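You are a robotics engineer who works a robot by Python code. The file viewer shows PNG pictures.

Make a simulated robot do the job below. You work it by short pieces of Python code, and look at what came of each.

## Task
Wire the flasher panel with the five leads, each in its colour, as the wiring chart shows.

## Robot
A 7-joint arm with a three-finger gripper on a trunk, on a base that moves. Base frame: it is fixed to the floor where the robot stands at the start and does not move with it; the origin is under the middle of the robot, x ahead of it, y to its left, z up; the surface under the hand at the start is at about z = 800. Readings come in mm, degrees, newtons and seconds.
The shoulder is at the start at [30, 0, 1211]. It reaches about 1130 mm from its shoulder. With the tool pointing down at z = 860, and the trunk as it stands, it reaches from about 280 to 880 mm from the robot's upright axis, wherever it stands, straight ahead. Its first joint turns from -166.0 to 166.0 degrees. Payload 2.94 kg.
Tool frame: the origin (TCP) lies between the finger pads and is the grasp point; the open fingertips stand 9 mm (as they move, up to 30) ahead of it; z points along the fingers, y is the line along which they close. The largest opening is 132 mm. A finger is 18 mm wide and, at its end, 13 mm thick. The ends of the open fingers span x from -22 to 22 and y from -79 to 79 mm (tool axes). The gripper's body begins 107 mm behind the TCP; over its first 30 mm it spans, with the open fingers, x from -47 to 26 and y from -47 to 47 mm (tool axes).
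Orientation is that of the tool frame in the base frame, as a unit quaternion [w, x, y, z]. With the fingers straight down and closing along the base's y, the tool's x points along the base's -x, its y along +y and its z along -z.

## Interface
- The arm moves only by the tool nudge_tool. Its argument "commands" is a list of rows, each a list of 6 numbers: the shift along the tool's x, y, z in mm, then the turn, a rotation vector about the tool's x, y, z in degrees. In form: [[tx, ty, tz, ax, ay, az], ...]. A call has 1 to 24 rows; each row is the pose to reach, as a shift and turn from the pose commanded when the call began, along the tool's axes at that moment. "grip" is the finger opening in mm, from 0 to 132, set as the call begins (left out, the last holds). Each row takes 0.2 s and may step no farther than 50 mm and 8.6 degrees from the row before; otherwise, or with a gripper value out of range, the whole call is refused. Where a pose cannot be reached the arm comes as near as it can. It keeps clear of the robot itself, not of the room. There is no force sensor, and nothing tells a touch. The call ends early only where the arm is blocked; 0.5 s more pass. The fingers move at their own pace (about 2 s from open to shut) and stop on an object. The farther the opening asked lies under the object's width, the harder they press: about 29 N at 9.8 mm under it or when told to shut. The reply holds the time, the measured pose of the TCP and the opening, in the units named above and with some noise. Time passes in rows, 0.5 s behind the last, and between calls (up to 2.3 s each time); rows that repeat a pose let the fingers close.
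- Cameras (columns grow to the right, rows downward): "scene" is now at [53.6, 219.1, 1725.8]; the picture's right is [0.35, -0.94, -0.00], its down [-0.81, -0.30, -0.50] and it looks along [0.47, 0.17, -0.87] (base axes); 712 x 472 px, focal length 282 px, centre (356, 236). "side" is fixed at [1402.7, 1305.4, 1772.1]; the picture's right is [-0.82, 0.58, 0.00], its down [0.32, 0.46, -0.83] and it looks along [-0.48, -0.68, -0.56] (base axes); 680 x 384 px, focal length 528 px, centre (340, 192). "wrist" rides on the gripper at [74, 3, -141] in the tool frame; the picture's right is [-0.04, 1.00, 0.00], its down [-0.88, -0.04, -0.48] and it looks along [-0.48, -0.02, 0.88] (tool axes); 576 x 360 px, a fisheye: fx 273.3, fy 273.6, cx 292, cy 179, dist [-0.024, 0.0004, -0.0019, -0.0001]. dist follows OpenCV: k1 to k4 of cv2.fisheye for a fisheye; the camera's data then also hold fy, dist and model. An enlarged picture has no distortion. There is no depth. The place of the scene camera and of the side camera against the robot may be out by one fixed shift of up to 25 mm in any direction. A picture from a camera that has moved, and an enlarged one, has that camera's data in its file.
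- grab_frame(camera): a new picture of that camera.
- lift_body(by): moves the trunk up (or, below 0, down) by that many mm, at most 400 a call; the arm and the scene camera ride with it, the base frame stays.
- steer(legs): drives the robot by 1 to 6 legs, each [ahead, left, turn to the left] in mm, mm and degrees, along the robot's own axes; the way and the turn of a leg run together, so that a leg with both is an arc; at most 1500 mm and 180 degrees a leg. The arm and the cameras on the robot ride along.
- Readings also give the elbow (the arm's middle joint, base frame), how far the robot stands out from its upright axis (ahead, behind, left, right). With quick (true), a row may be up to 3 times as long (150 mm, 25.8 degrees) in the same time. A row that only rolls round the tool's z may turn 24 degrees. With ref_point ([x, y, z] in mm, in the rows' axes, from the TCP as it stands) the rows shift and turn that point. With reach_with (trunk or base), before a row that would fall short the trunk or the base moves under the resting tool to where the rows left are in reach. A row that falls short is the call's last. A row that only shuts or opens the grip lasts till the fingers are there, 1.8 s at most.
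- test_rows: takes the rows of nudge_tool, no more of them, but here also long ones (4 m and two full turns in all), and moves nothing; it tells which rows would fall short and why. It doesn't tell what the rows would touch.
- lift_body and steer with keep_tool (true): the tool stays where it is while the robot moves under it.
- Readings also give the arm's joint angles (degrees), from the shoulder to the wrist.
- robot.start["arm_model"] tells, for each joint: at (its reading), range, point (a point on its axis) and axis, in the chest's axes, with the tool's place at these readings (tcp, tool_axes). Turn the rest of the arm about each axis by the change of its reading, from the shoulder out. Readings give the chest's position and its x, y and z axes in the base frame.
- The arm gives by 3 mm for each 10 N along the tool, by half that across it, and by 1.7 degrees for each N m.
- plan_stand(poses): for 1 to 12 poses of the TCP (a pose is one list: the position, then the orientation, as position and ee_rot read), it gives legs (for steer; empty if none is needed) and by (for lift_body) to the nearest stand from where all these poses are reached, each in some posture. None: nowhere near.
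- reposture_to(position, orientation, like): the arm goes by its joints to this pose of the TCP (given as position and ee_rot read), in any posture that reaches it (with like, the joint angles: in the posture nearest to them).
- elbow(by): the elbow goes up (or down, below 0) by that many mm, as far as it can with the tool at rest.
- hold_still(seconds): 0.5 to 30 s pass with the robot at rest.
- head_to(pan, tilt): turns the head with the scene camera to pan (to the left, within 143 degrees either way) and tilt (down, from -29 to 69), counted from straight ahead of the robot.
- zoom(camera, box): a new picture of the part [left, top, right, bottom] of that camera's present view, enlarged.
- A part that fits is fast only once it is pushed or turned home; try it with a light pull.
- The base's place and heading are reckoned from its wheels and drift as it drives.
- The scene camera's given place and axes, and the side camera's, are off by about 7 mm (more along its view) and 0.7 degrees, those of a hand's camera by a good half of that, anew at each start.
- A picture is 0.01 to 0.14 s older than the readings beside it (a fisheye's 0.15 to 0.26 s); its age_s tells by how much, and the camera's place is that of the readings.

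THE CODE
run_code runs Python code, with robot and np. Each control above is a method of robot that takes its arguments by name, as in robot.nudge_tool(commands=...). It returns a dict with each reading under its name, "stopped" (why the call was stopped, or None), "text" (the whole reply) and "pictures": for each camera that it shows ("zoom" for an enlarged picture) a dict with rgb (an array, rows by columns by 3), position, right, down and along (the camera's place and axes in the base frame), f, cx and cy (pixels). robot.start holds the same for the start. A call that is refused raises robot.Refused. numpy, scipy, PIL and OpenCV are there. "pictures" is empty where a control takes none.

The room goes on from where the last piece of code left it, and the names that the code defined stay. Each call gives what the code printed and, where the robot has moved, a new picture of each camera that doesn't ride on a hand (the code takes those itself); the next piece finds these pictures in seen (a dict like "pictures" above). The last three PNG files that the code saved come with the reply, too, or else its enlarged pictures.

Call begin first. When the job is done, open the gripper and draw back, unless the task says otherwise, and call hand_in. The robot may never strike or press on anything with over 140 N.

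Request:
begin()

```text
The code runs in /workdir/runs/start0.
clock: 0.0
position: [480.7, -133.4, 1219.5]
ee_rot: [-0.001, -0.001, 1.0, 0.0]
opening: 132.0
joint angles: [16.7, -2.2, 14.6, 105.1, 0.0, 62.3, -16.7]
elbow: [106.2, -24.2, 1644.8]
trunk travel left (down, up): [-275.0, 265.0]
robot x, y, heading: [1.1, 0.3, -0.4]
stands out: [538.0, 270.0, 298.0, 270.0]
chest position: [3.3, 1.0, 1211.0]
chest axes: [[1.0, 0.0, -0.0032], [0.0, 1.0, -0.0002], [0.0032, 0.0002, 1.0]]
head pan, tilt: [20.2, 60.1]
at 0 s; pictures: scene, side
```

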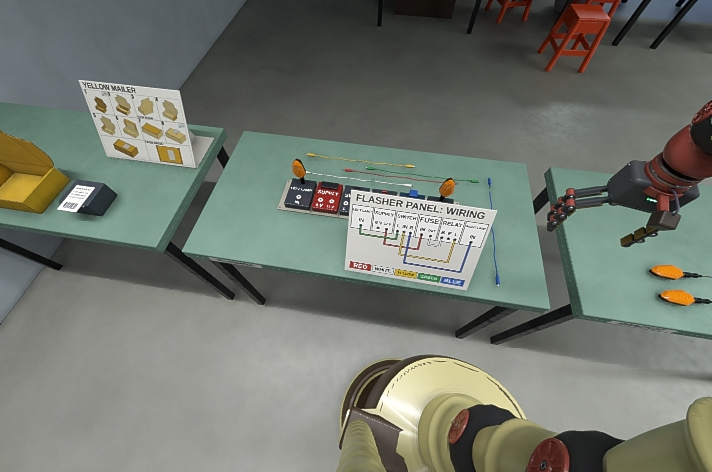

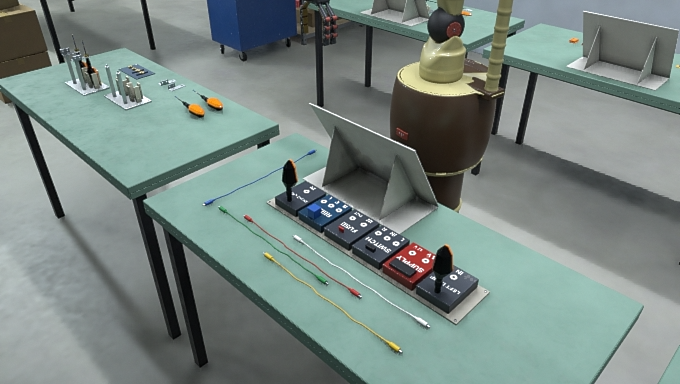

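```python
from PIL import Image
import json
print({k:v for k,v in robot.start.items() if k not in ('pictures','text')})
def save(p,name): Image.fromarray(np.asarray(p['rgb']).astype('uint8')).save(name)
r=robot.zoom(camera='scene',box=[335,180,510,296]); z1=r['pictures']['zoom']; save(z1,'a.png'); print(r['text']); print({k:v for k,v in z1.items() if k!='rgb'}, z1['rgb'].shape)
r=robot.zoom(camera='side',box=[255,150,505,330]); z2=r['pictures']['zoom']; save(z2,'b.png')
r=robot.zoom(camera='scene',box=[270,130,520,296]); z3=r['pictures']['zoom']; save(z3,'c.png')
```

```text
{'stopped': None, 'clock': 0.0, 'position': [480.7, -133.4, 1219.5], 'ee_rot': [-0.001, -0.001, 1.0, 0.0], 'opening': 132.0, 'joint angles': [16.7, -2.2, 14.6, 105.1, 0.0, 62.3, -16.7], 'elbow': [106.2, -24.2, 1644.8], 'trunk travel left (down, up)': [-275.0, 265.0], 'robot x, y, heading': [1.1, 0.3, -0.4], 'stands out': [538.0, 270.0, 298.0, 270.0], 'chest position': [3.3, 1.0, 1211.0], 'chest axes': [[1.0, 0.0, -0.0032], [0.0, 1.0, -0.0002], [0.0032, 0.0002, 1.0]], 'head pan, tilt': [20.2, 60.1], 'arm_model': {'at': [16.72, -2.23, 14.63, 105.13, 0.04, 62.34, -16.74], 'range': [[-164.0, 164.0], [-84.0, 118.0], [-26.0, 95.0], [2.0, 147.0], [-164.0, 164.0], [-115.0, 115.0], [-172.0, 172.0]], 'point': [[26.7, -0.2, -176.8], [26.1, -0.2, 1.2], [17.1, 2.3, 224.6], [101.3, -23.3, 434.3], [231.9, -62.5, 410.5], [470.7, -134.1, 281.5], [471.1, -134.1, 211.5]], 'axis': [[0.0032, 0.0002, -1.0], [0.2876, 0.9577, 0.0011], [0.2876, 0.9577, 0.0011], [0.2876, 0.9577, 0.0011], [0.8507, -0.255, -0.4596], [0.2879, 0.9577, 0.0017], [0.0054, 0.0001, -1.0]], 'slides': [False, False, False, False, False, False, False], 'tcp': [472.2, -134.0, 13.5], 'tool_axes': [[-1.0, -0.0001, -0.0054], [-0.0001, 1.0, 0.0001], [0.0054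, 0.0001, -1.0]]}}
4.07 times; it has an f, cx and cy of its own
{'position': array([  53.6,  219.1, 1725.8]), 'right': array([ 0.346 , -0.9382, -0.001 ]), 'down': array([-0.8147, -0.2999, -0.4963]), 'along': array([ 0.4654,  0.1725, -0.8682]), 'f': 1148.0, 'cx': 85.4, 'cy': 227.9, 'age_s': 0.024} (472, 712, 3)
at 0 s; pictures: a.png, b.png, c.png
```

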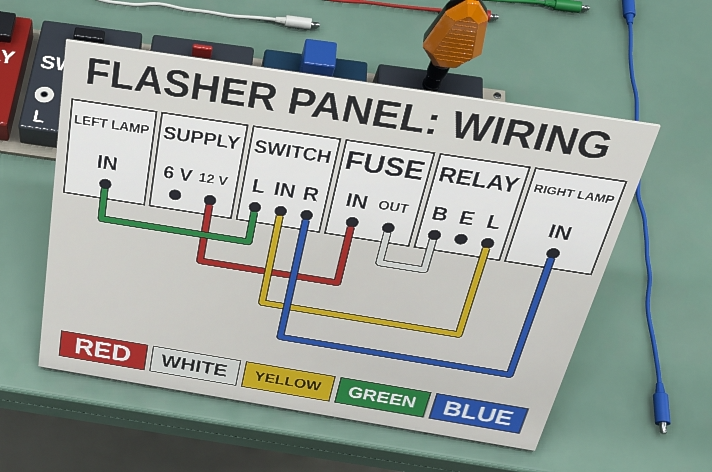

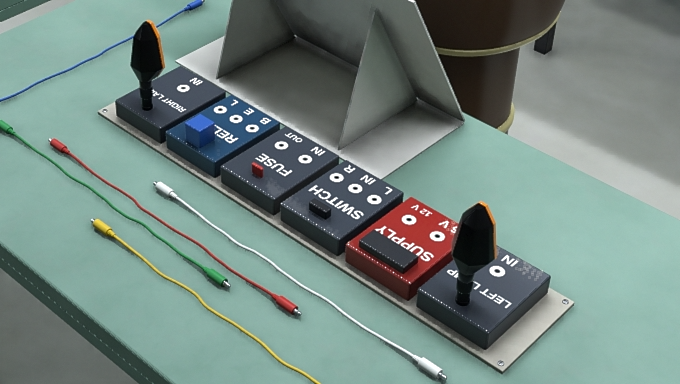

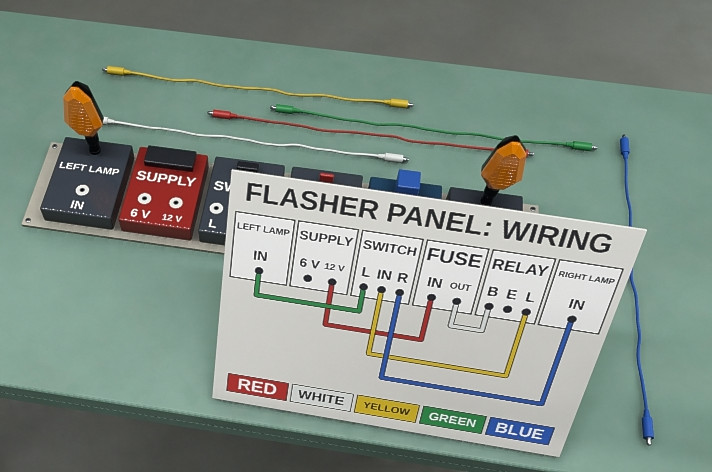

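```python
import cv2
from scipy.spatial.transform import Rotation as Rot
def ray(p,u,v):
    if p.get('model') or ('dist' in p and p['dist'] is not None):
        K=np.array([[p['f'],0,p['cx']],[0,p.get('fy',p['f']),p['cy']],[0,0,1.]])
        xy=cv2.fisheye.undistortPoints(np.array([[[u,v]]],float),K,np.array(p['dist'],float)).ravel()
    else: xy=[(u-p['cx'])/p['f'],(v-p['cy'])/p['f']]
    d=xy[0]*np.array(p['right'])+xy[1]*np.array(p['down'])+np.array(p['along'])
    return np.array(p['position'],float),d/np.linalg.norm(d)
def onz(p,u,v,z):
    o,d=ray(p,u,v); return o+d*(z-o[2])/d[2]
def tri(rs):
    A=np.zeros((3,3));b=np.zeros(3)
    for o,d in rs:
        M=np.eye(3)-np.outer(d,d);A+=M;b+=M@o
    x=np.linalg.solve(A,b)
    return x,[round(float(np.linalg.norm(np.cross(x-o,d))),2) for o,d in rs]
np.set_printoptions(precision=2,suppress=True,linewidth=150)
print('LL in',tri([ray(z3,82,189),ray(z2,497,270)]))
print('6V',tri([ray(z3,145,198),ray(z2,437,236)]))
print('12V',tri([ray(z3,176,202),ray(z2,409,219)]))
print('Llamp top',tri([ray(z3,76,82),ray(z2,478,203)]))
print('Rlamp top',tri([ray(z3,513,137),ray(z2,148,20)]))
print('yellow tip',tri([ray(z3,413,105),ray(z2,92,220)]))
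print('white tip',tri([ray(z3,408,159),ray(z2,155,183)]))
print('red tip',tri([ray(z3,208,113),ray(z2,300,315)]))
for n,uv in dict(yl=(103,69),yr=(413,105),gl=(271,107),gr=(597,148),rl=(208,113),rr=(535,154),wr=(408,159),bf=(624,134),bn=(649,444)).items(): print(n,onz(z3,*uv,804))
r=robot.grab_frame(camera='wrist'); w=r['pictures']['wrist']; save(w,'a.png'); print({k:v for k,v in w.items() if k!='rgb'})
r=robot.zoom(camera='scene',box=[530,150,712,270]); save(r['pictures']['zoom'],'b.png')
r=robot.zoom(camera='side',box=[270,90,470,240]); z4=r['pictures']['zoom']; save(z4,'c.png')
```

```text
LL in (array([609.57, 668.1 , 849.  ]), [5.11, 5.11])
6V (array([625.39, 581.57, 847.97]), [5.59, 5.59])
12V (array([632.92, 538.83, 849.08]), [5.5, 5.5])
Llamp top (array([670.67, 678.02, 988.02]), [4.31, 4.31])
Rlamp top (array([765.16, 145.76, 992.38]), [3.54, 3.54])
yellow tip (array([941.64, 282.26, 821.27]), [4.72, 4.72])
white tip (array([837.02, 263.66, 821.35]), [5.4, 5.4])
red tip (array([823.54, 568.12, 818.14]), [4.8, 4.8])
yl [868.3  760.71 804.  ]
yr [963.46 280.28 804.  ]
gl [884.2  483.92 804.  ]
gr [974.43   2.67 804.  ]
rl [839.39 570.24 804.  ]
rr [931.19  87.   804.  ]
wr [857.2  260.72 804.  ]
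bf [1015.97  -31.5   804.  ]
bn [ 530.23 -121.06  804.  ]
{'position': array([ 406.9, -130.9, 1358.9]), 'right': array([ 0.04,  1.  , -0.  ]), 'down': array([ 0.88, -0.04,  0.47]), 'along': array([ 0.47, -0.02, -0.88]), 'f': 273.3, 'cx': 292.0, 'cy': 179.0, 'fy': 273.6, 'dist': array([-0.02,  0.  , -0.  , -0.  ]), 'model': 'fisheye', 'age_s': 0.226}
at 0 s; pictures: a.png, b.png, c.png
```

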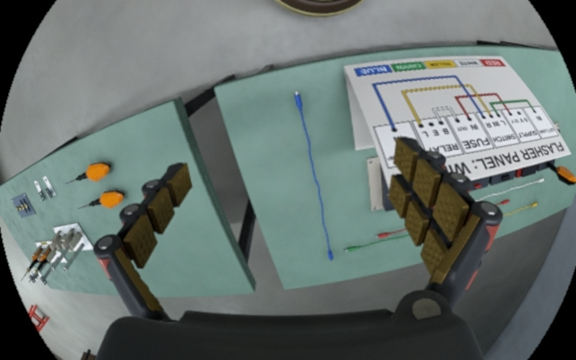

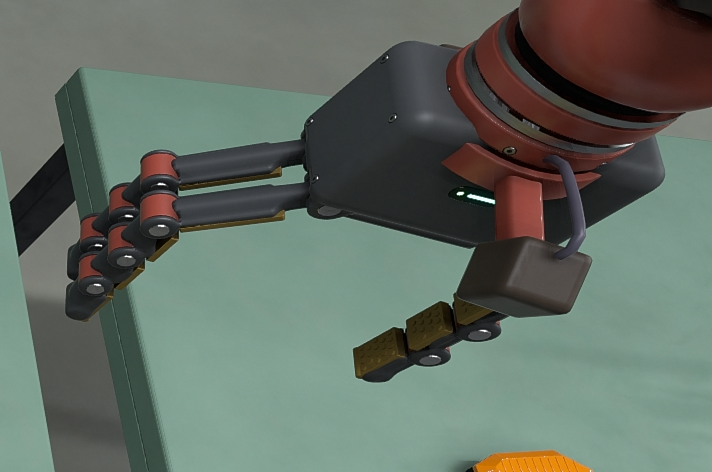

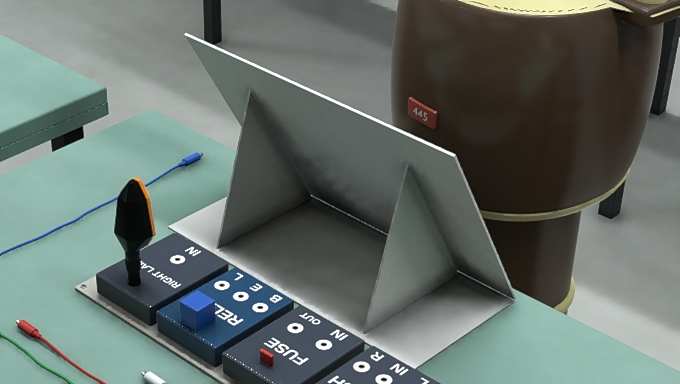

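```python
S={'r':robot.start}
def q2R(q): return Rot.from_quat([q[1],q[2],q[3],q[0]]).as_matrix()
def R2q(R):
    q=Rot.from_matrix(R).as_quat(); return [float(q[3]),float(q[0]),float(q[1]),float(q[2])]
def upd(r):
    if 'position' in r: S['r']=r
    return r
def pose(): return np.array(S['r']['position'],float),q2R(S['r']['ee_rot'])
def st():
    r=S['r']; print('t',r['clock'],'p',r['position'],'q',r['ee_rot'],'open',r['opening'],'J',r['joint angles'],'elb',r['elbow'],'base',r['robot x, y, heading'],'stop',r['stopped'])
def grip(g,n=1):
    r=upd(robot.nudge_tool(commands=[[0]*6]*n,grip=g)); return r
print('chart TL',tri([ray(z1,66,40),ray(z4,454,155)]))
print('chart TR',tri([ray(z1,660,125),ray(z4,185,35)]))
print('chart BL',tri([ray(z1,39,366),ray(z4,513,299)]))
r=grip(10); print(r['text']); 
r=robot.hold_still(seconds=1.0); upd(r); st()
r=robot.grab_frame(camera='wrist'); w=r['pictures']['wrist']; save(w,'a.png'); print(r.keys())
r=robot.zoom(camera='scene',box=[550,150,712,270]); save(r['pictures']['zoom'],'b.png')
r=robot.zoom(camera='side',box=[280,0,400,80]); save(r['pictures']['zoom'],'c.png')
```

```text
chart TL (array([ 540.49,  418.9 , 1074.68]), [4.78, 4.78])
chart TR (array([ 609.85,   10.01, 1075.96]), [4.76, 4.76])
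chart BL (array([396.85, 394.29, 815.37]), [5.4, 5.4])
clock: 2.6
position: [479.4, -133.8, 1222.1]
ee_rot: [0.001, 0.0, 1.0, 0.0]
opening: 10.7
joint angles: [16.8, -2.5, 14.6, 105.3, 0.2, 62.4, -16.9]
elbow: [103.9, -20.8, 1644.5]
joints allow a turn about the tool's z of: [190.0, -150.0]
trunk travel left (down, up): [-275.0, 265.0]
robot x, y, heading: [1.1, 0.3, -0.4]
stands out: [535.0, 270.0, 298.0, 270.0]
chest position: [3.1, 1.0, 1211.0]
chest axes: [[1.0, 0.0, -0.0031], [0.0, 1.0, -0.0002], [0.0031, 0.0002, 1.0]]
head pan, tilt: [20.2, 60.1]
t 3.6 p [479.7, -133.9, 1221.9] q [0.001, 0.0, 1.0, 0.001] open 10.7 J [16.8, -2.5, 14.6, 105.3, 0.2, 62.4, -16.9] elb [105.9, -22.6, 1646.7] base [1.1, 0.3, -0.4] stop None
dict_keys(['stopped', 'text', 'taken', 'pictures'])
at 4 s; pictures: scene, side, a.png, b.png, c.png
```

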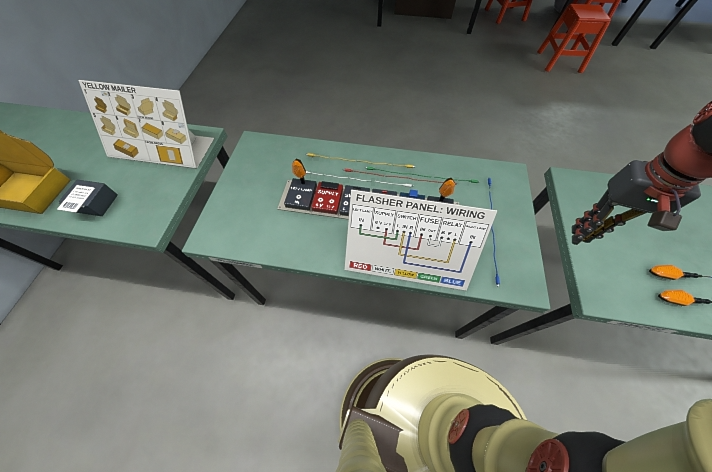

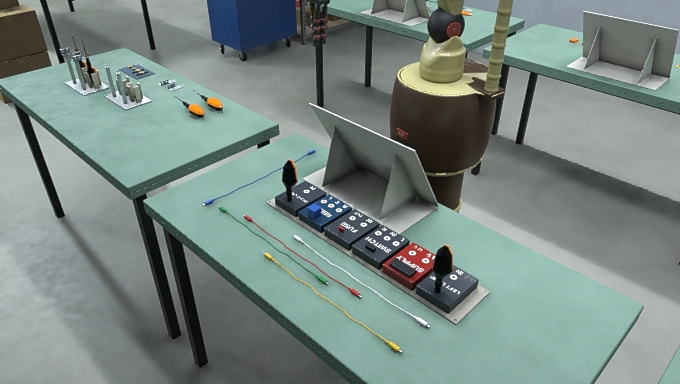

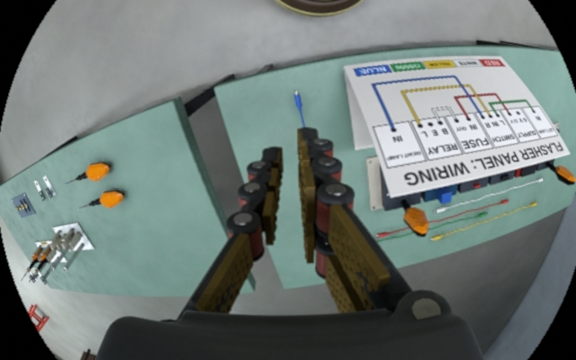

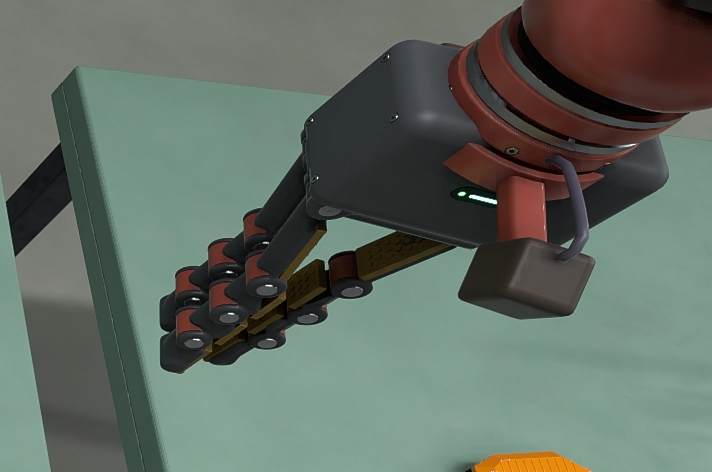

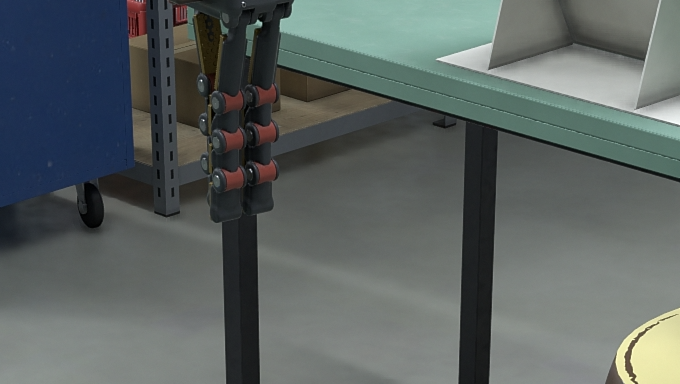

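```python
def rows_to(p1,R1,p0=None,R0=None,sl=40,sa=7,smooth=False):
    if p0 is None: p0,R0=pose()
    d=R0.T@(np.array(p1,float)-p0); rv=Rot.from_matrix(R0.T@R1).as_rotvec(degrees=True)
    n=int(max(1,np.ceil(np.linalg.norm(d)/sl),np.ceil(np.linalg.norm(rv)/sa)))
    return [list(map(float,np.r_[d*(i/n),rv*(i/n)])) for i in range(1,n+1)]
def move(p1,R1=None,sl=40,sa=7,g=None,hold=0,**kw):
    if R1 is None: R1=pose()[1]
    for it in range(12):
        rows=rows_to(p1,R1,sl=sl,sa=sa); last=len(rows)<=24
        rows=rows[:24]
        if last: rows=(rows+[rows[-1]]*hold)[:24]
        a=dict(commands=rows,**kw)
        if g is not None: a['grip']=g
        r=upd(robot.nudge_tool(**a))
        if r['stopped']: print('STOPPED',r['stopped']); break
        if last: break
    p,R=pose(); e=np.linalg.norm(p-p1); ea=np.linalg.norm(Rot.from_matrix(R.T@R1).as_rotvec(degrees=True))
    if e>4 or ea>1.5: print('pose err',p-np.array(p1),ea); print(r['text'])
    return r
def test(p1,R1):
    r=robot.test_rows(commands=rows_to(p1,R1,sl=100,sa=15)[:24]); print(r['text']); return r
def Rz(a): return Rot.from_euler('z',a,degrees=True).as_matrix()
def Ry(a): return Rot.from_euler('y',a,degrees=True).as_matrix()
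def Rx(a): return Rot.from_euler('x',a,degrees=True).as_matrix()
RD=np.diag([-1.,1,-1])
def wz(box,name=None):
    r=robot.zoom(camera='wrist',box=[int(b) for b in box]); p=r['pictures']['zoom']
    if name: save(p,name)
    return p
def wg(name=None):
    r=robot.grab_frame(camera='wrist'); p=r['pictures']['wrist']
    if name: save(p,name)
    return p
test([720,300,1200],Rz(10)@RD)
move([720,300,1200],Rz(10)@RD,g=132); st()
w1=wg('a.png')
```

```text
every row is in reach
t 6.8 p [720.4, 299.3, 1200.4] q [-0.001, -0.087, 0.996, 0.0] open 131.9 J [-23.4, 40.1, 4.8, 56.2, 0.1, 78.8, 13.4] elb [333.6, 132.5, 1512.3] base [1.1, 0.3, -0.4] stop None
at 7 s; pictures: scene, side, a.png
```

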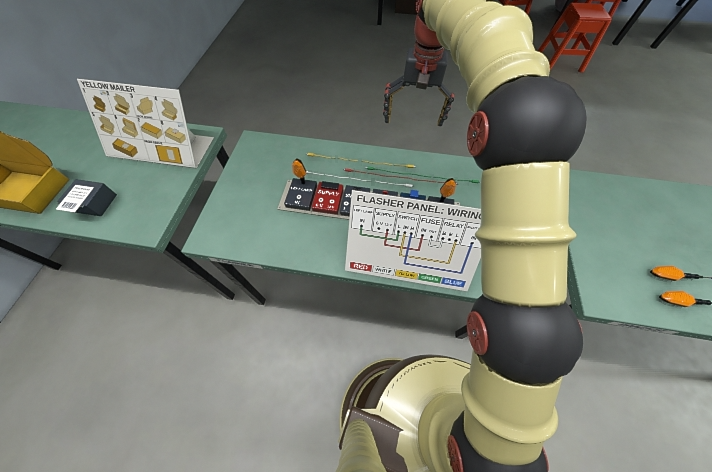

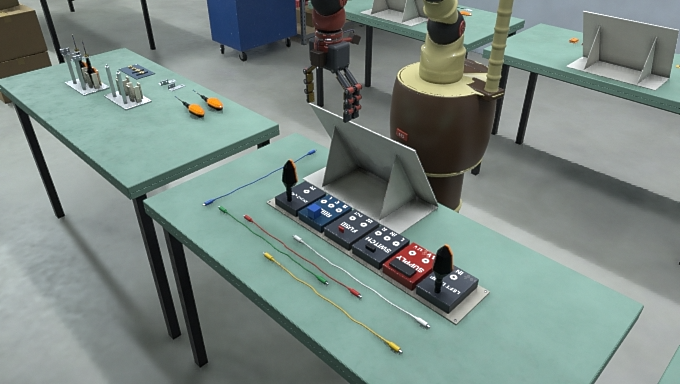

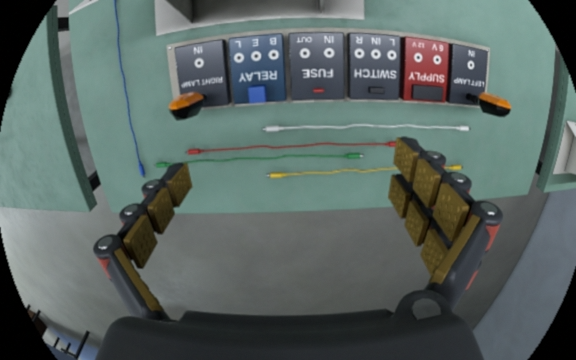

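```python
A1=wz([160,10,330,116],'a.png'); A2=wz([330,10,500,116],'b.png'); A3=wz([250,110,310,148],'c.png')
for p in (A1,A2,A3): print({k:v for k,v in p.items() if k!='rgb'},p['rgb'].shape)
```

```text
{'position': array([ 648.1,  288.6, 1340.3]), 'right': array([-0.13,  0.99,  0.  ]), 'down': array([0.87, 0.11, 0.47]), 'along': array([ 0.47,  0.06, -0.88]), 'f': 726.5, 'cx': 457.2, 'cy': 666.3, 'age_s': 0.233} (576, 576, 3)
{'position': array([ 648.1,  288.6, 1340.3]), 'right': array([-0.13,  0.99,  0.  ]), 'down': array([0.87, 0.11, 0.47]), 'along': array([ 0.47,  0.06, -0.88]), 'f': 531.6, 'cx': -76.0, 'cy': 615.2, 'age_s': 0.233} (576, 576, 3)
{'position': array([ 648.1,  288.6, 1340.3]), 'right': array([-0.13,  0.99,  0.  ]), 'down': array([0.87, 0.11, 0.47]), 'along': array([ 0.47,  0.06, -0.88]), 'f': 2148.8, 'cx': 386.1, 'cy': 690.0, 'age_s': 0.233} (576, 576, 3)
at 7 s; pictures: a.png, b.png, c.png
```

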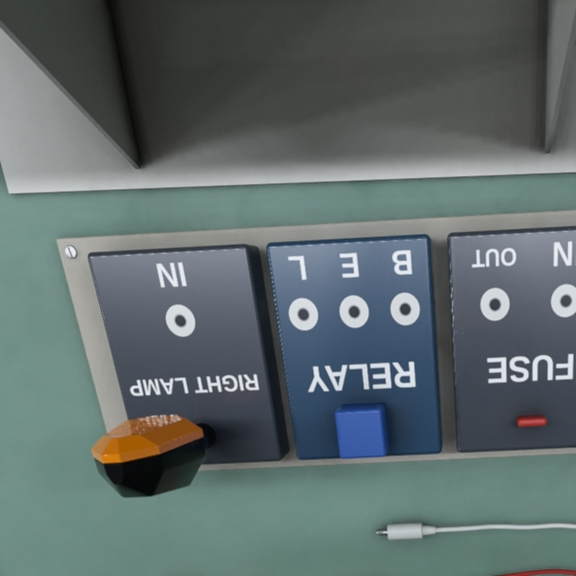

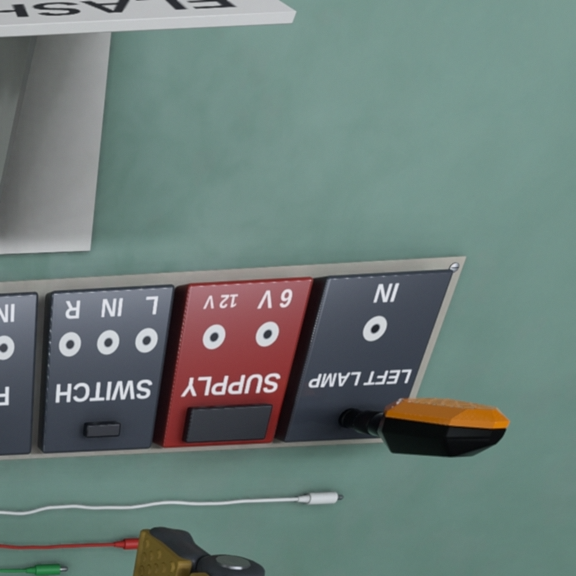

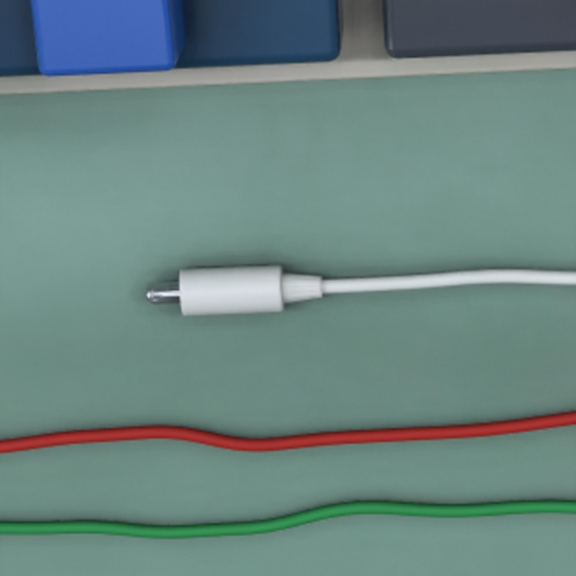

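```python
import time
sc=robot.start['pictures']['scene']
for n,uv in dict(nl=(181,251),nr=(549,309),fl=(243,131),fr=(526,162)).items(): print(n,onz(sc,*uv,810))
def proj(p,X):
    X=np.atleast_2d(np.array(X,float))-np.array(p['position']); c=np.c_[X@p['right'],X@p['down'],X@p['along']]
    if p.get('model'):
        K=np.array([[p['f'],0,p['cx']],[0,p.get('fy',p['f']),p['cy']],[0,0,1.]])
        r=np.hypot(c[:,0],c[:,1]); th=np.arctan2(r,c[:,2]); k=p['dist']; td=th*(1+k[0]*th**2+k[1]*th**4+k[2]*th**6+k[3]*th**8)
        uv=np.c_[K[0,0]*td*c[:,0]/r+K[0,2],K[1,1]*td*c[:,1]/r+K[1,2]]
    else: uv=np.c_[p['f']*c[:,0]/c[:,2]+p['cx'],p['f']*c[:,1]/c[:,2]+p['cy']]
    return uv if len(uv)>1 else uv[0]
SK0={'RL':(A1,180,320),'rL':(A1,303,314),'rE':(A1,354,311),'rB':(A1,405,308),'fO':(A1,495,304),'fI':(A1,566,300),'sR':(A2,70,344),'sI':(A2,108,342),'sL':(A2,146,340),'12':(A2,214,336),'6':(A2,267,334),'LL':(A2,374,328)}
for k,(p,u,v) in SK0.items(): print(k,onz(p,u,v,840))
P1=pose()
move([700,480,1130],Rz(10)@RD); st()
w2=wg('a.png')
B1=wz([90,0,330,130],'b.png'); B2=wz([270,0,440,130],'c.png')
```

```text
nl [266.2 975.5 810. ]
nr [ 504.75 -282.96  810.  ]
fl [ 898.14 1103.57  810.  ]
fr [1153.9  -170.25  810.  ]
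RL [694.16 120.99 840.  ]
rL [680.8  196.76 840.  ]
rE [675.01 228.01 840.  ]
rB [669.23 259.14 840.  ]
fO [659.79 313.95 840.  ]
fI [651.92 356.91 840.  ]
sR [642.33 411.64 840.  ]
sI [636.73 442.81 840.  ]
sL [631.14 473.88 840.  ]
12 [620.89 529.12 840.  ]
6 [613.73 572.3  840.  ]
LL [597.98 658.31 840.  ]
t 8.4 p [699.6, 481.5, 1127.0] q [-0.001, -0.087, 0.996, -0.002] open 131.9 J [-35.7, 57.6, 0.8, 38.7, -0.1, 82.6, 25.8] elb [357.4, 234.8, 1415.9] base [1.1, 0.3, -0.4] stop None
at 8 s; pictures: scene, side, a.png, b.png, c.png
```

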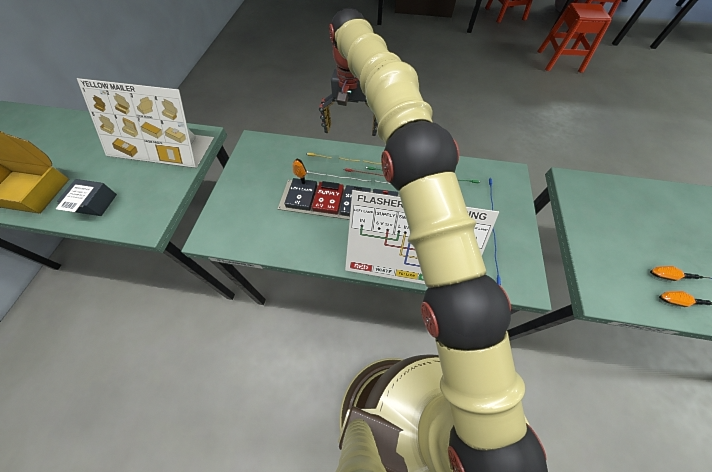

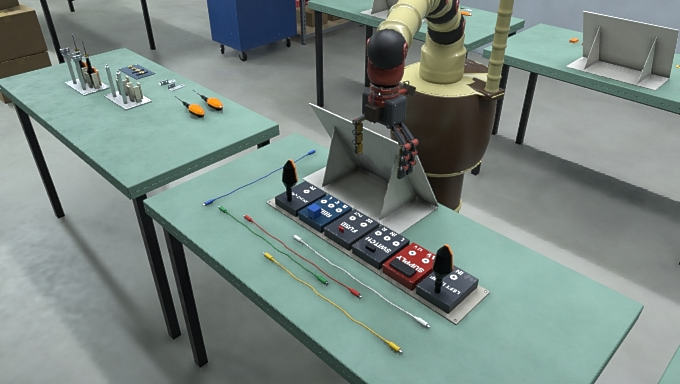

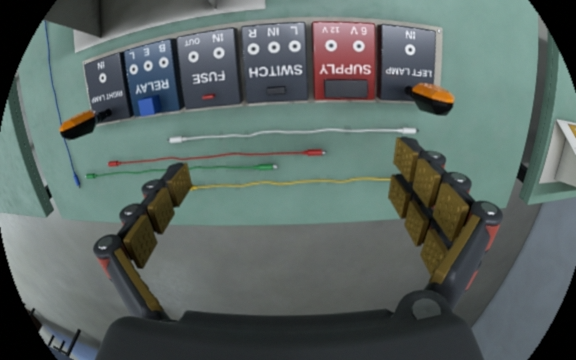

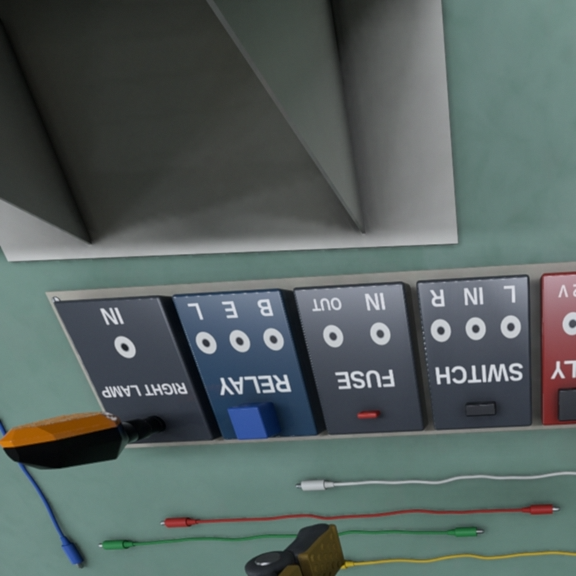

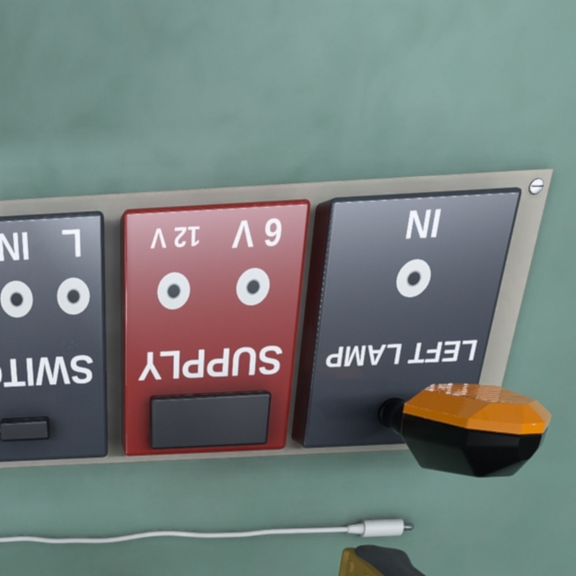

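```python
for k,(a,b) in {'RL':((A1,180,320),(B1,125,347)),'rL':((A1,303,314),(B1,206,343)),'fO':((A1,495,304),(B1,333,336)),'sL':((A2,146,340),(B2,73,296)),'12':((A2,214,336),(B2,173,290)),'LL':((A2,374,328),(B2,413,278)),'screwL':((A2,454,266),(B2,536,186))}.items():
    print(k,tri([ray(*a),ray(*b)]))
move([620,0,1230],RD); st()
r=upd(robot.steer(legs=[[0,0,10.6],[0,270,0],[125,0,0]])); print(r['text'])
r=upd(robot.head_to(pan=-10,tilt=60))
```

```text
RL (array([693.7 , 117.26, 829.31]), [1.45, 1.45])
rL (array([679.97, 194.97, 831.13]), [1.42, 1.42])
fO (array([658.46, 314.1 , 833.69]), [1.5, 1.5])
sL (array([629.59, 475.3 , 835.77]), [1.42, 1.42])
12 (array([619.41, 529.86, 838.19]), [1.39, 1.39])
LL (array([596.5 , 659.36, 838.47]), [1.33, 1.33])
screwL (array([542.48, 722.43, 810.62]), [0.96, 0.96])
t 11.5 p [619.7, 0.9, 1227.1] q [0.002, -0.001, 1.0, 0.003] open 131.9 J [0.2, 11.7, 14.9, 85.0, 0.4, 68.0, -0.4] elb [211.4, -0.4, 1612.9] base [1.1, 0.3, -0.4] stop None
clock: 15.6
position: [679.5, 403.9, 1228.6]
ee_rot: [0.002, -0.091, 0.996, 0.001]
opening: 131.9
joint angles: [0.0, 11.5, 14.8, 85.1, 0.1, 68.1, -0.1]
elbow: [278.2, 326.4, 1611.0]
trunk travel left (down, up): [-275.0, 265.0]
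robot x, y, heading: [72.0, 289.3, 10.4]
stands out: [664.0, 285.0, 300.0, 270.0]
chest position: [76.1, 291.6, 1208.8]
chest axes: [[0.9836, 0.1803, -0.0036], [-0.1803, 0.9836, -0.001], [0.0034, 0.0017, 1.0]]
head pan, tilt: [20.2, 60.1]
at 17 s; pictures: scene, side
```

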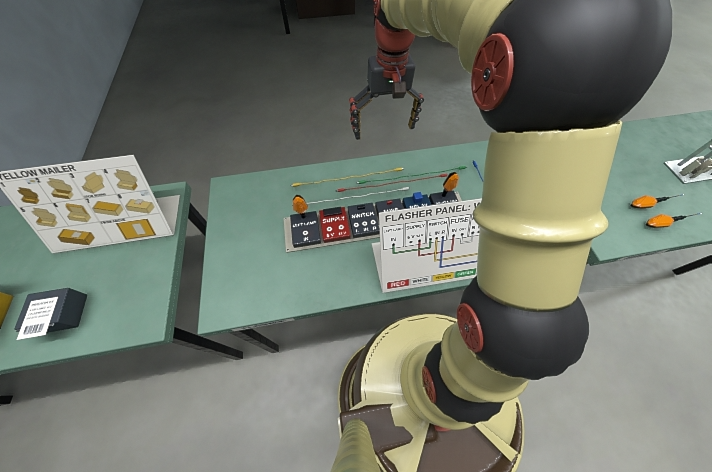

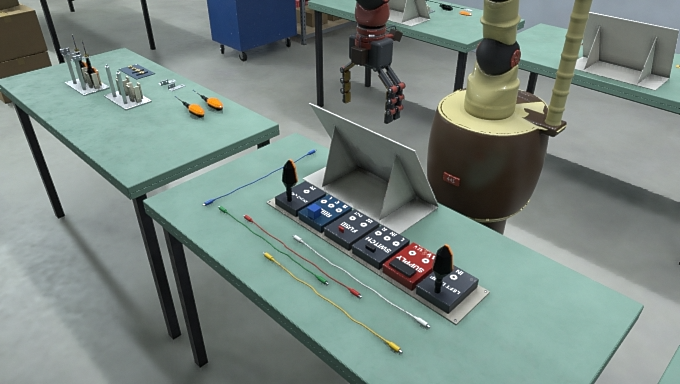

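```python
HD=10.2
RP=Rz(HD)
def W(u,v,z): return RP@np.array([u,v,z],float)
def P(x): return RP.T@np.array(x,float)
def ori(yaw,tilt=0):
    # yaw: direction (panel frame, deg) of the camera side (tool +x); tilt>0: hand leans toward the camera side
    return RP@Rz(yaw-180)@RD@Ry(-tilt)
print(ori(180,20))
SK={k:onz(p,u,v,838) for k,(p,u,v) in SK0.items()}
def zat(X,half=22,name=None,wp=None):
    wp=wp or wg(); uv=proj(wp,X)
    if not(half<=uv[0]<=576-half and half*0.3<=uv[1]<=360-half*0.3): return None
    b=[uv[0]-half,max(0,uv[1]-half),uv[0]+half,min(360,uv[1]+half)]
    try: return wz(np.round(b),name)
    except robot.Refused as e: return None
def rings(p):
    g=np.asarray(p['rgb']).astype(np.uint8); m=g.min(2); m=cv2.GaussianBlur(m,(0,0),0.8)
    out=[]
    th=0.5*(np.percentile(m,99)+np.percentile(m,30))
    cs,h=cv2.findContours((m>th).astype(np.uint8),cv2.RETR_CCOMP,cv2.CHAIN_APPROX_NONE)
    for i,c in enumerate(cs):
        if h[0][i][3]!=-1 or h[0][i][2]==-1 or len(c)<30: continue
        (cx,cy),(a,b),an=cv2.fitEllipse(c); ar=cv2.contourArea(c)
        if abs(ar/(np.pi*a*b/4)-1)>0.03: continue
        ca=np.radians(an); d=c[:,0,:]-[cx,cy]; e=np.hypot((d@[np.cos(ca),np.sin(ca)])/(a/2),(d@[-np.sin(ca),np.cos(ca)])/(b/2))
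        if e.std()>0.035: continue
        hc=cs[h[0][i][2]]
        if cv2.contourArea(hc)/ar>0.28: continue
        out.append((cx,cy,a,b))
    return out
OBS=[]
def collect(keys=None,half=26):
    wp=wg(); n=0; res={}
    for k in keys or SK:
        z=zat(SK[k],half,wp=wp)
        if z is None: continue
        best=None
        for (cx,cy,a,b) in rings(z):
            e=np.linalg.norm(onz(z,cx,cy,SK[k][2])-SK[k])
            dist=np.dot(SK[k]-z['position'],z['along']); size=min(a,b)*dist/z['f']
            if e<13 and size>8 and (best is None or e<best[0]): best=(e,cx,cy,size)
        if best:
            q={kk:v for kk,v in z.items() if kk!='rgb'}
            res[k]=(q,best[1],best[2]); n+=1
    return res
def view(u,v,z,yaw,tilt):
    r=move(W(u,v,z),ori(yaw,tilt),hold=2); upd(robot.hold_still(seconds=0.5))
    res=collect(); OBS.append((pose(),res)); print((u,v,z,yaw,tilt),len(res),S['r']['joint angles'])
t0=time.time()
view(780,270,1130,180,0); print(time.time()-t0)
for k,(q,u,v) in OBS[-1][1].items(): print(k,P(onz(q,u,v,838)))
wg('a.png'); zat(SK['sI'],26,'b.png');
```

```text
[[-0.92 -0.18  0.34]
 [-0.17  0.98  0.06]
 [-0.34  0.   -0.94]]
(780, 270, 1130, 180, 0) 12 [0.6, 19.1, 18.4, 82.7, 0.1, 59.3, -0.7]
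9.919501781463623
RL [702.35  -1.32 838.  ]
rL [702.35  75.45 838.  ]
rE [702.28 106.9  838.  ]
rB [702.23 138.39 838.  ]
fO [702.22 193.63 838.  ]
fI [702.17 236.85 838.  ]
sR [702.13 292.02 838.  ]
sI [702.08 323.57 838.  ]
sL [702.04 355.08 838.  ]
12 [701.92 410.33 838.  ]
6 [701.98 453.72 838.  ]
LL [701.83 540.49 838.  ]
at 19 s; pictures: scene, side, a.png, b.png
```

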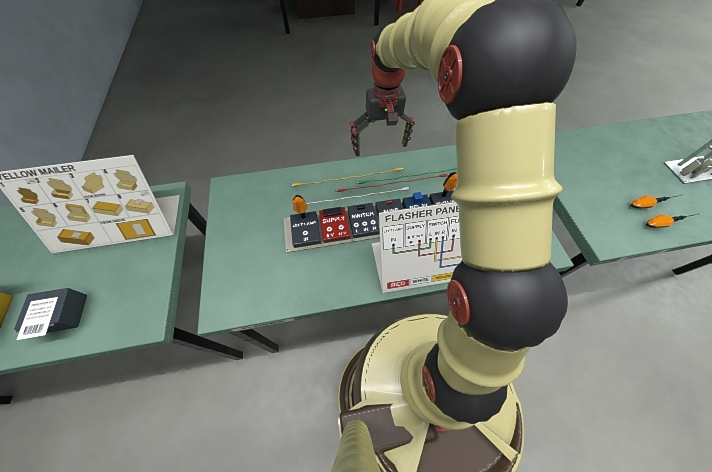

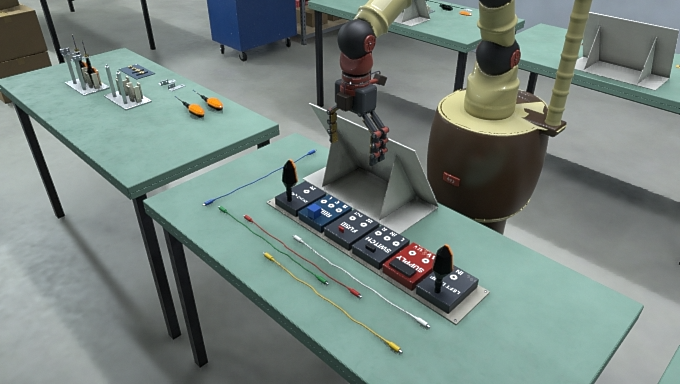

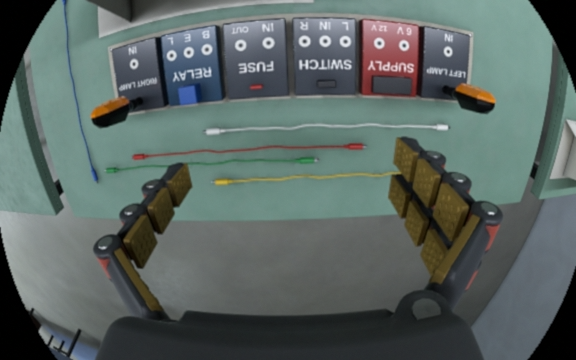

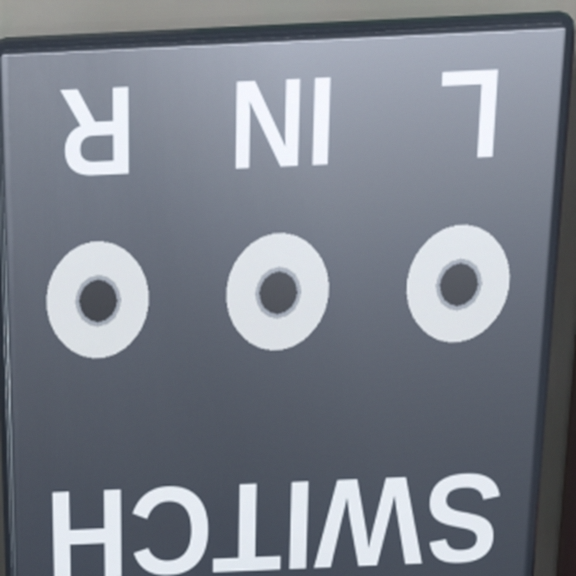

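```python
view(780,270,1030,180,-15)
view(740,200,1080,130,0)
view(740,400,1060,90,0)
view(760,300,1060,40,0)
view(760,300,1060,120,15)
view(760,340,1060,230,0)
view(740,150,1060,270,0)
view(760,250,1060,315,0)
view(760,200,1060,250,15)
view(770,420,1000,180,-10)
wg('a.png');
```

```text
(780, 270, 1030, 180, -15) 2 [0.6, 34.5, 17.9, 72.7, -0.2, 69.8, 0.0]
(740, 200, 1080, 130, 0) 8 [7.5, 16.1, 23.0, 89.1, 0.4, 51.4, 42.4]
(740, 400, 1060, 90, 0) 4 [-12.0, 18.4, 23.7, 87.3, -0.1, 50.5, 102.2]
(760, 300, 1060, 40, 0) 12 [-2.4, 18.9, 23.7, 86.4, 0.2, 50.5, 142.3]
(760, 300, 1060, 120, 15) 7 [-8.2, 15.8, 25.2, 90.9, -20.3, 43.9, 82.8]
(760, 340, 1060, 230, 0) 6 [-5.9, 20.7, 20.6, 88.1, -0.3, 50.2, -43.9]
(740, 150, 1060, 270, 0) 10 [12.2, 19.2, 21.4, 89.2, 0.5, 50.0, -102.2]
(760, 250, 1060, 315, 0) 12 [2.6, 20.4, 21.3, 87.6, 0.2, 50.5, -137.6]
(760, 200, 1060, 250, 15) 8 [13.7, 19.4, 22.1, 89.3, 19.9, 48.9, -96.7]
(770, 420, 1000, 180, -10) 12 [-12.2, 34.9, 17.4, 77.2, 2.7, 60.1, 10.8]
at 51 s; pictures: scene, side, a.png
```

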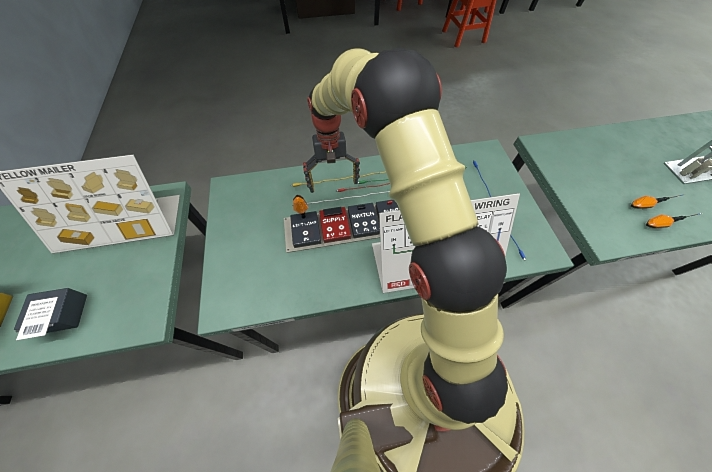

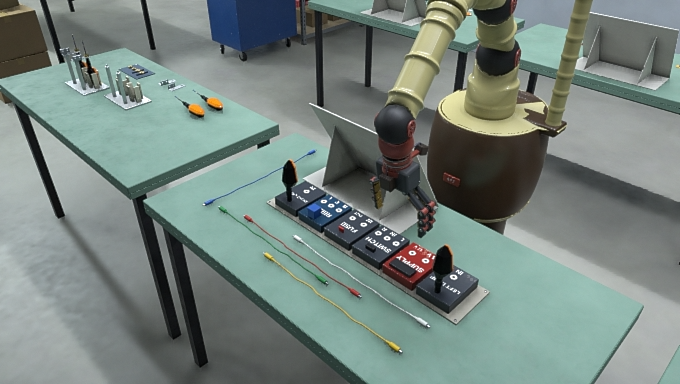

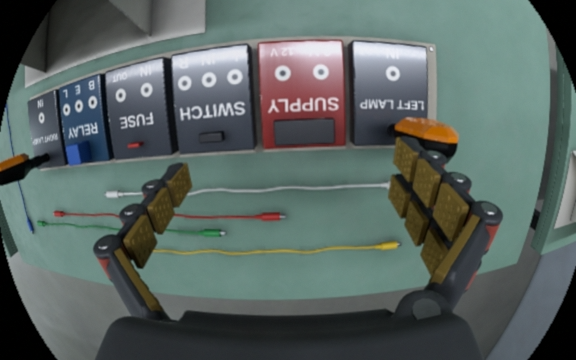

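```python
from scipy.optimize import least_squares
def camR(p): return np.c_[p['right'],p['down'],p['along']]
def corr(p,c=None):
    c=CAL if c is None else c
    R=camR(p); q=dict(p); q['position']=np.array(p['position'])+R@c[:3]; R2=R@Rot.from_rotvec(c[3:6],degrees=True).as_matrix()
    q['right'],q['down'],q['along']=R2.T; return q
keys=list(SK)
def resid(x,det=False):
    c=x[:6]; X=x[6:].reshape(-1,3); out=[]; dd=[]
    for ps,res in OBS:
        e=[]
        for k,(q,u,v) in res.items():
            o,d=ray(corr(q,c),u,v); w=X[keys.index(k)]-o; e.append(w-d*(w@d))
        out+=e; dd.append(np.array(e))
    return dd if det else np.array(out).ravel()
x0=np.r_[np.zeros(6),np.array([SK[k] for k in keys]).ravel()]
sol=least_squares(resid,x0,loss='soft_l1',f_scale=0.7)
CAL=sol.x[:6]; print(CAL, np.sqrt(np.mean(sol.fun**2)))
for k,X in zip(keys,sol.x[6:].reshape(-1,3)): print(k,P(X))
for d in resid(sol.x,True): print(len(d),P(d.mean(0)),d.std(0))
```

```text
[ 0.88 -1.9  -4.43 -0.24  0.21 -0.69] 0.6116622926445164
RL [704.    -5.03 836.47]
rL [702.82  72.48 835.86]
rE [702.43 104.35 835.68]
rB [702.01 136.31 835.6 ]
fO [701.02 192.4  835.67]
fI [700.61 236.32 835.45]
sR [699.89 292.28 835.27]
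sI [699.45 324.3  835.15]
sL [699.08 356.18 835.37]
12 [698.33 412.35 835.16]
6 [697.77 456.42 835.02]
LL [696.58 544.5  834.59]
12 [0.03 0.11 0.09] [0.1  0.25 0.09]
2 [-1.62  0.35  0.46] [0.69 0.22 0.36]
8 [ 1.51 -0.14  0.09] [0.23 0.08 0.06]
4 [-2.32  0.22  0.03] [0.05 0.04 0.02]
12 [ 0.69  0.23 -0.28] [0.1  0.14 0.08]
7 [-0.68 -0.59  0.34] [0.25 0.14 0.1 ]
6 [-1.69 -1.15 -0.16] [0.03 0.11 0.2 ]
10 [0.   0.08 0.06] [0.08 0.08 0.06]
12 [-0.66  0.29  0.26] [0.08 0.12 0.1 ]
8 [ 0.67 -0.31 -0.26] [0.12 0.06 0.11]
12 [ 0.18  0.06 -0.17] [0.08 0.29 0.13]
at 51 s; pictures: none, as the robot has not moved
```

```python
for k,X in zip(keys,sol.x[6:].reshape(-1,3)): SK[k]=X
def chk(tag,ks=('sL','12')):
    res=collect(list(ks)); 
    k=list(res)[0]; q,u,v=res[k]
    cd=np.array([(u-q['cx'])/q['f'],(v-q['cy'])/q['f']])
    p,R=pose()
    print(tag,'tcp',P(p),'cam',P(q['position']),'along',np.round(P(q['along'])*1000,1),'img',np.round(cd*1000,1),'err',P(onz(corr(q),u,v,SK[k][2])-SK[k]),S['r']['chest axes'][0][2],S['r']['joint angles'])
for i in range(4):
    upd(robot.hold_still(seconds=0.5)); chk('rest')
for du,dz in [(30,0),(-30,0),(0,30),(0,-20),(30,0),(-30,0)]:
    move(W(770+du,420,1000+dz),ori(180,-10)); move(W(770,420,1000),ori(180,-10),hold=2); upd(robot.hold_still(seconds=0.5)); chk((du,dz))
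```

```text
rest tcp [771.89 420.66 999.9 ] cam [ 723.14  423.03 1152.  ] along [ 312.   -18.  -949.9] img [-223.8 -400.6] err [-0.11  0.19  0.  ] -0.0058 [-12.2, 34.9, 17.4, 77.2, 2.7, 60.2, 10.8]
rest tcp [771.89 420.66 999.9 ] cam [ 723.14  423.03 1152.  ] along [ 312.   -18.  -949.9] img [-223.8 -400.6] err [-0.12  0.19  0.  ] -0.0058 [-12.2, 34.9, 17.4, 77.2, 2.7, 60.1, 10.8]
rest tcp [771.89 420.66 999.9 ] cam [ 723.14  423.03 1152.  ] along [ 312.   -18.1 -949.9] img [-223.8 -400.6] err [-0.11  0.17  0.  ] -0.0058 [-12.2, 34.9, 17.4, 77.2, 2.7, 60.2, 10.8]
rest tcp [771.89 420.66 999.9 ] cam [ 723.14  423.03 1152.  ] along [ 312.   -18.  -949.9] img [-223.8 -400.6] err [-0.1   0.19  0.  ] -0.0058 [-12.2, 34.9, 17.4, 77.2, 2.7, 60.2, 10.8]
(30, 0) tcp [768.74 420.11 999.9 ] cam [ 721.5   423.53 1151.4 ] along [ 317.9  -22.2 -947.8] img [-219.7 -394.6] err [1.82 0.67 0.  ] -0.0058 [-12.3, 34.3, 17.8, 77.6, 2.5, 59.7, 11.1]
(-30, 0) tcp [ 770.88  421.25 1000.8 ] cam [ 721.81  424.08 1151.1 ] along [ 315.9  -21.9 -948.5] img [-221.6 -395.7] err [1.27 0.63 0.  ] -0.0058 [-12.3, 34.3, 17.9, 77.4, 2.5, 59.8, 11.2]
(0, 30) tcp [ 769.85  418.89 1000.9 ] cam [ 720.84  421.51 1150.4 ] along [ 316.2  -20.8 -948.5] img [-214.1 -397.1] err [0.08 0.98 0.  ] -0.0057 [-12.1, 34.1, 18.1, 77.4, 2.4, 59.8, 11.0]
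(0, -20) tcp [ 770.28  420.74 1001.5 ] cam [ 723.12  422.93 1152.6 ] along [ 315.   -23.  -948.9] img [-216.5 -397.6] err [1.61 0.52 0.  ] -0.0058 [-12.2, 34.2, 18.0, 77.1, 2.4, 60.1, 11.2]
(30, 0) tcp [770.53 419.89 999.6 ] cam [ 723.15  423.64 1149.9 ] along [ 313.8  -25.  -949.2] img [-215.4 -398.5] err [1.21 1.41 0.  ] -0.0058 [-12.2, 34.4, 18.2, 76.8, 2.3, 60.2, 11.2]
(-30, 0) tcp [770.79 421.87 997.7 ] cam [ 721.33  425.39 1147.  ] along [ 318.6  -21.1 -947.6] img [-228.  -402.8] err [-0.19  1.68  0.  ] -0.0058 [-12.3, 34.6, 18.7, 77.0, 2.6, 58.8, 11.1]
at 71 s; pictures: scene, side, 227_zoom.png, 232_zoom.png, 233_zoom.png
```

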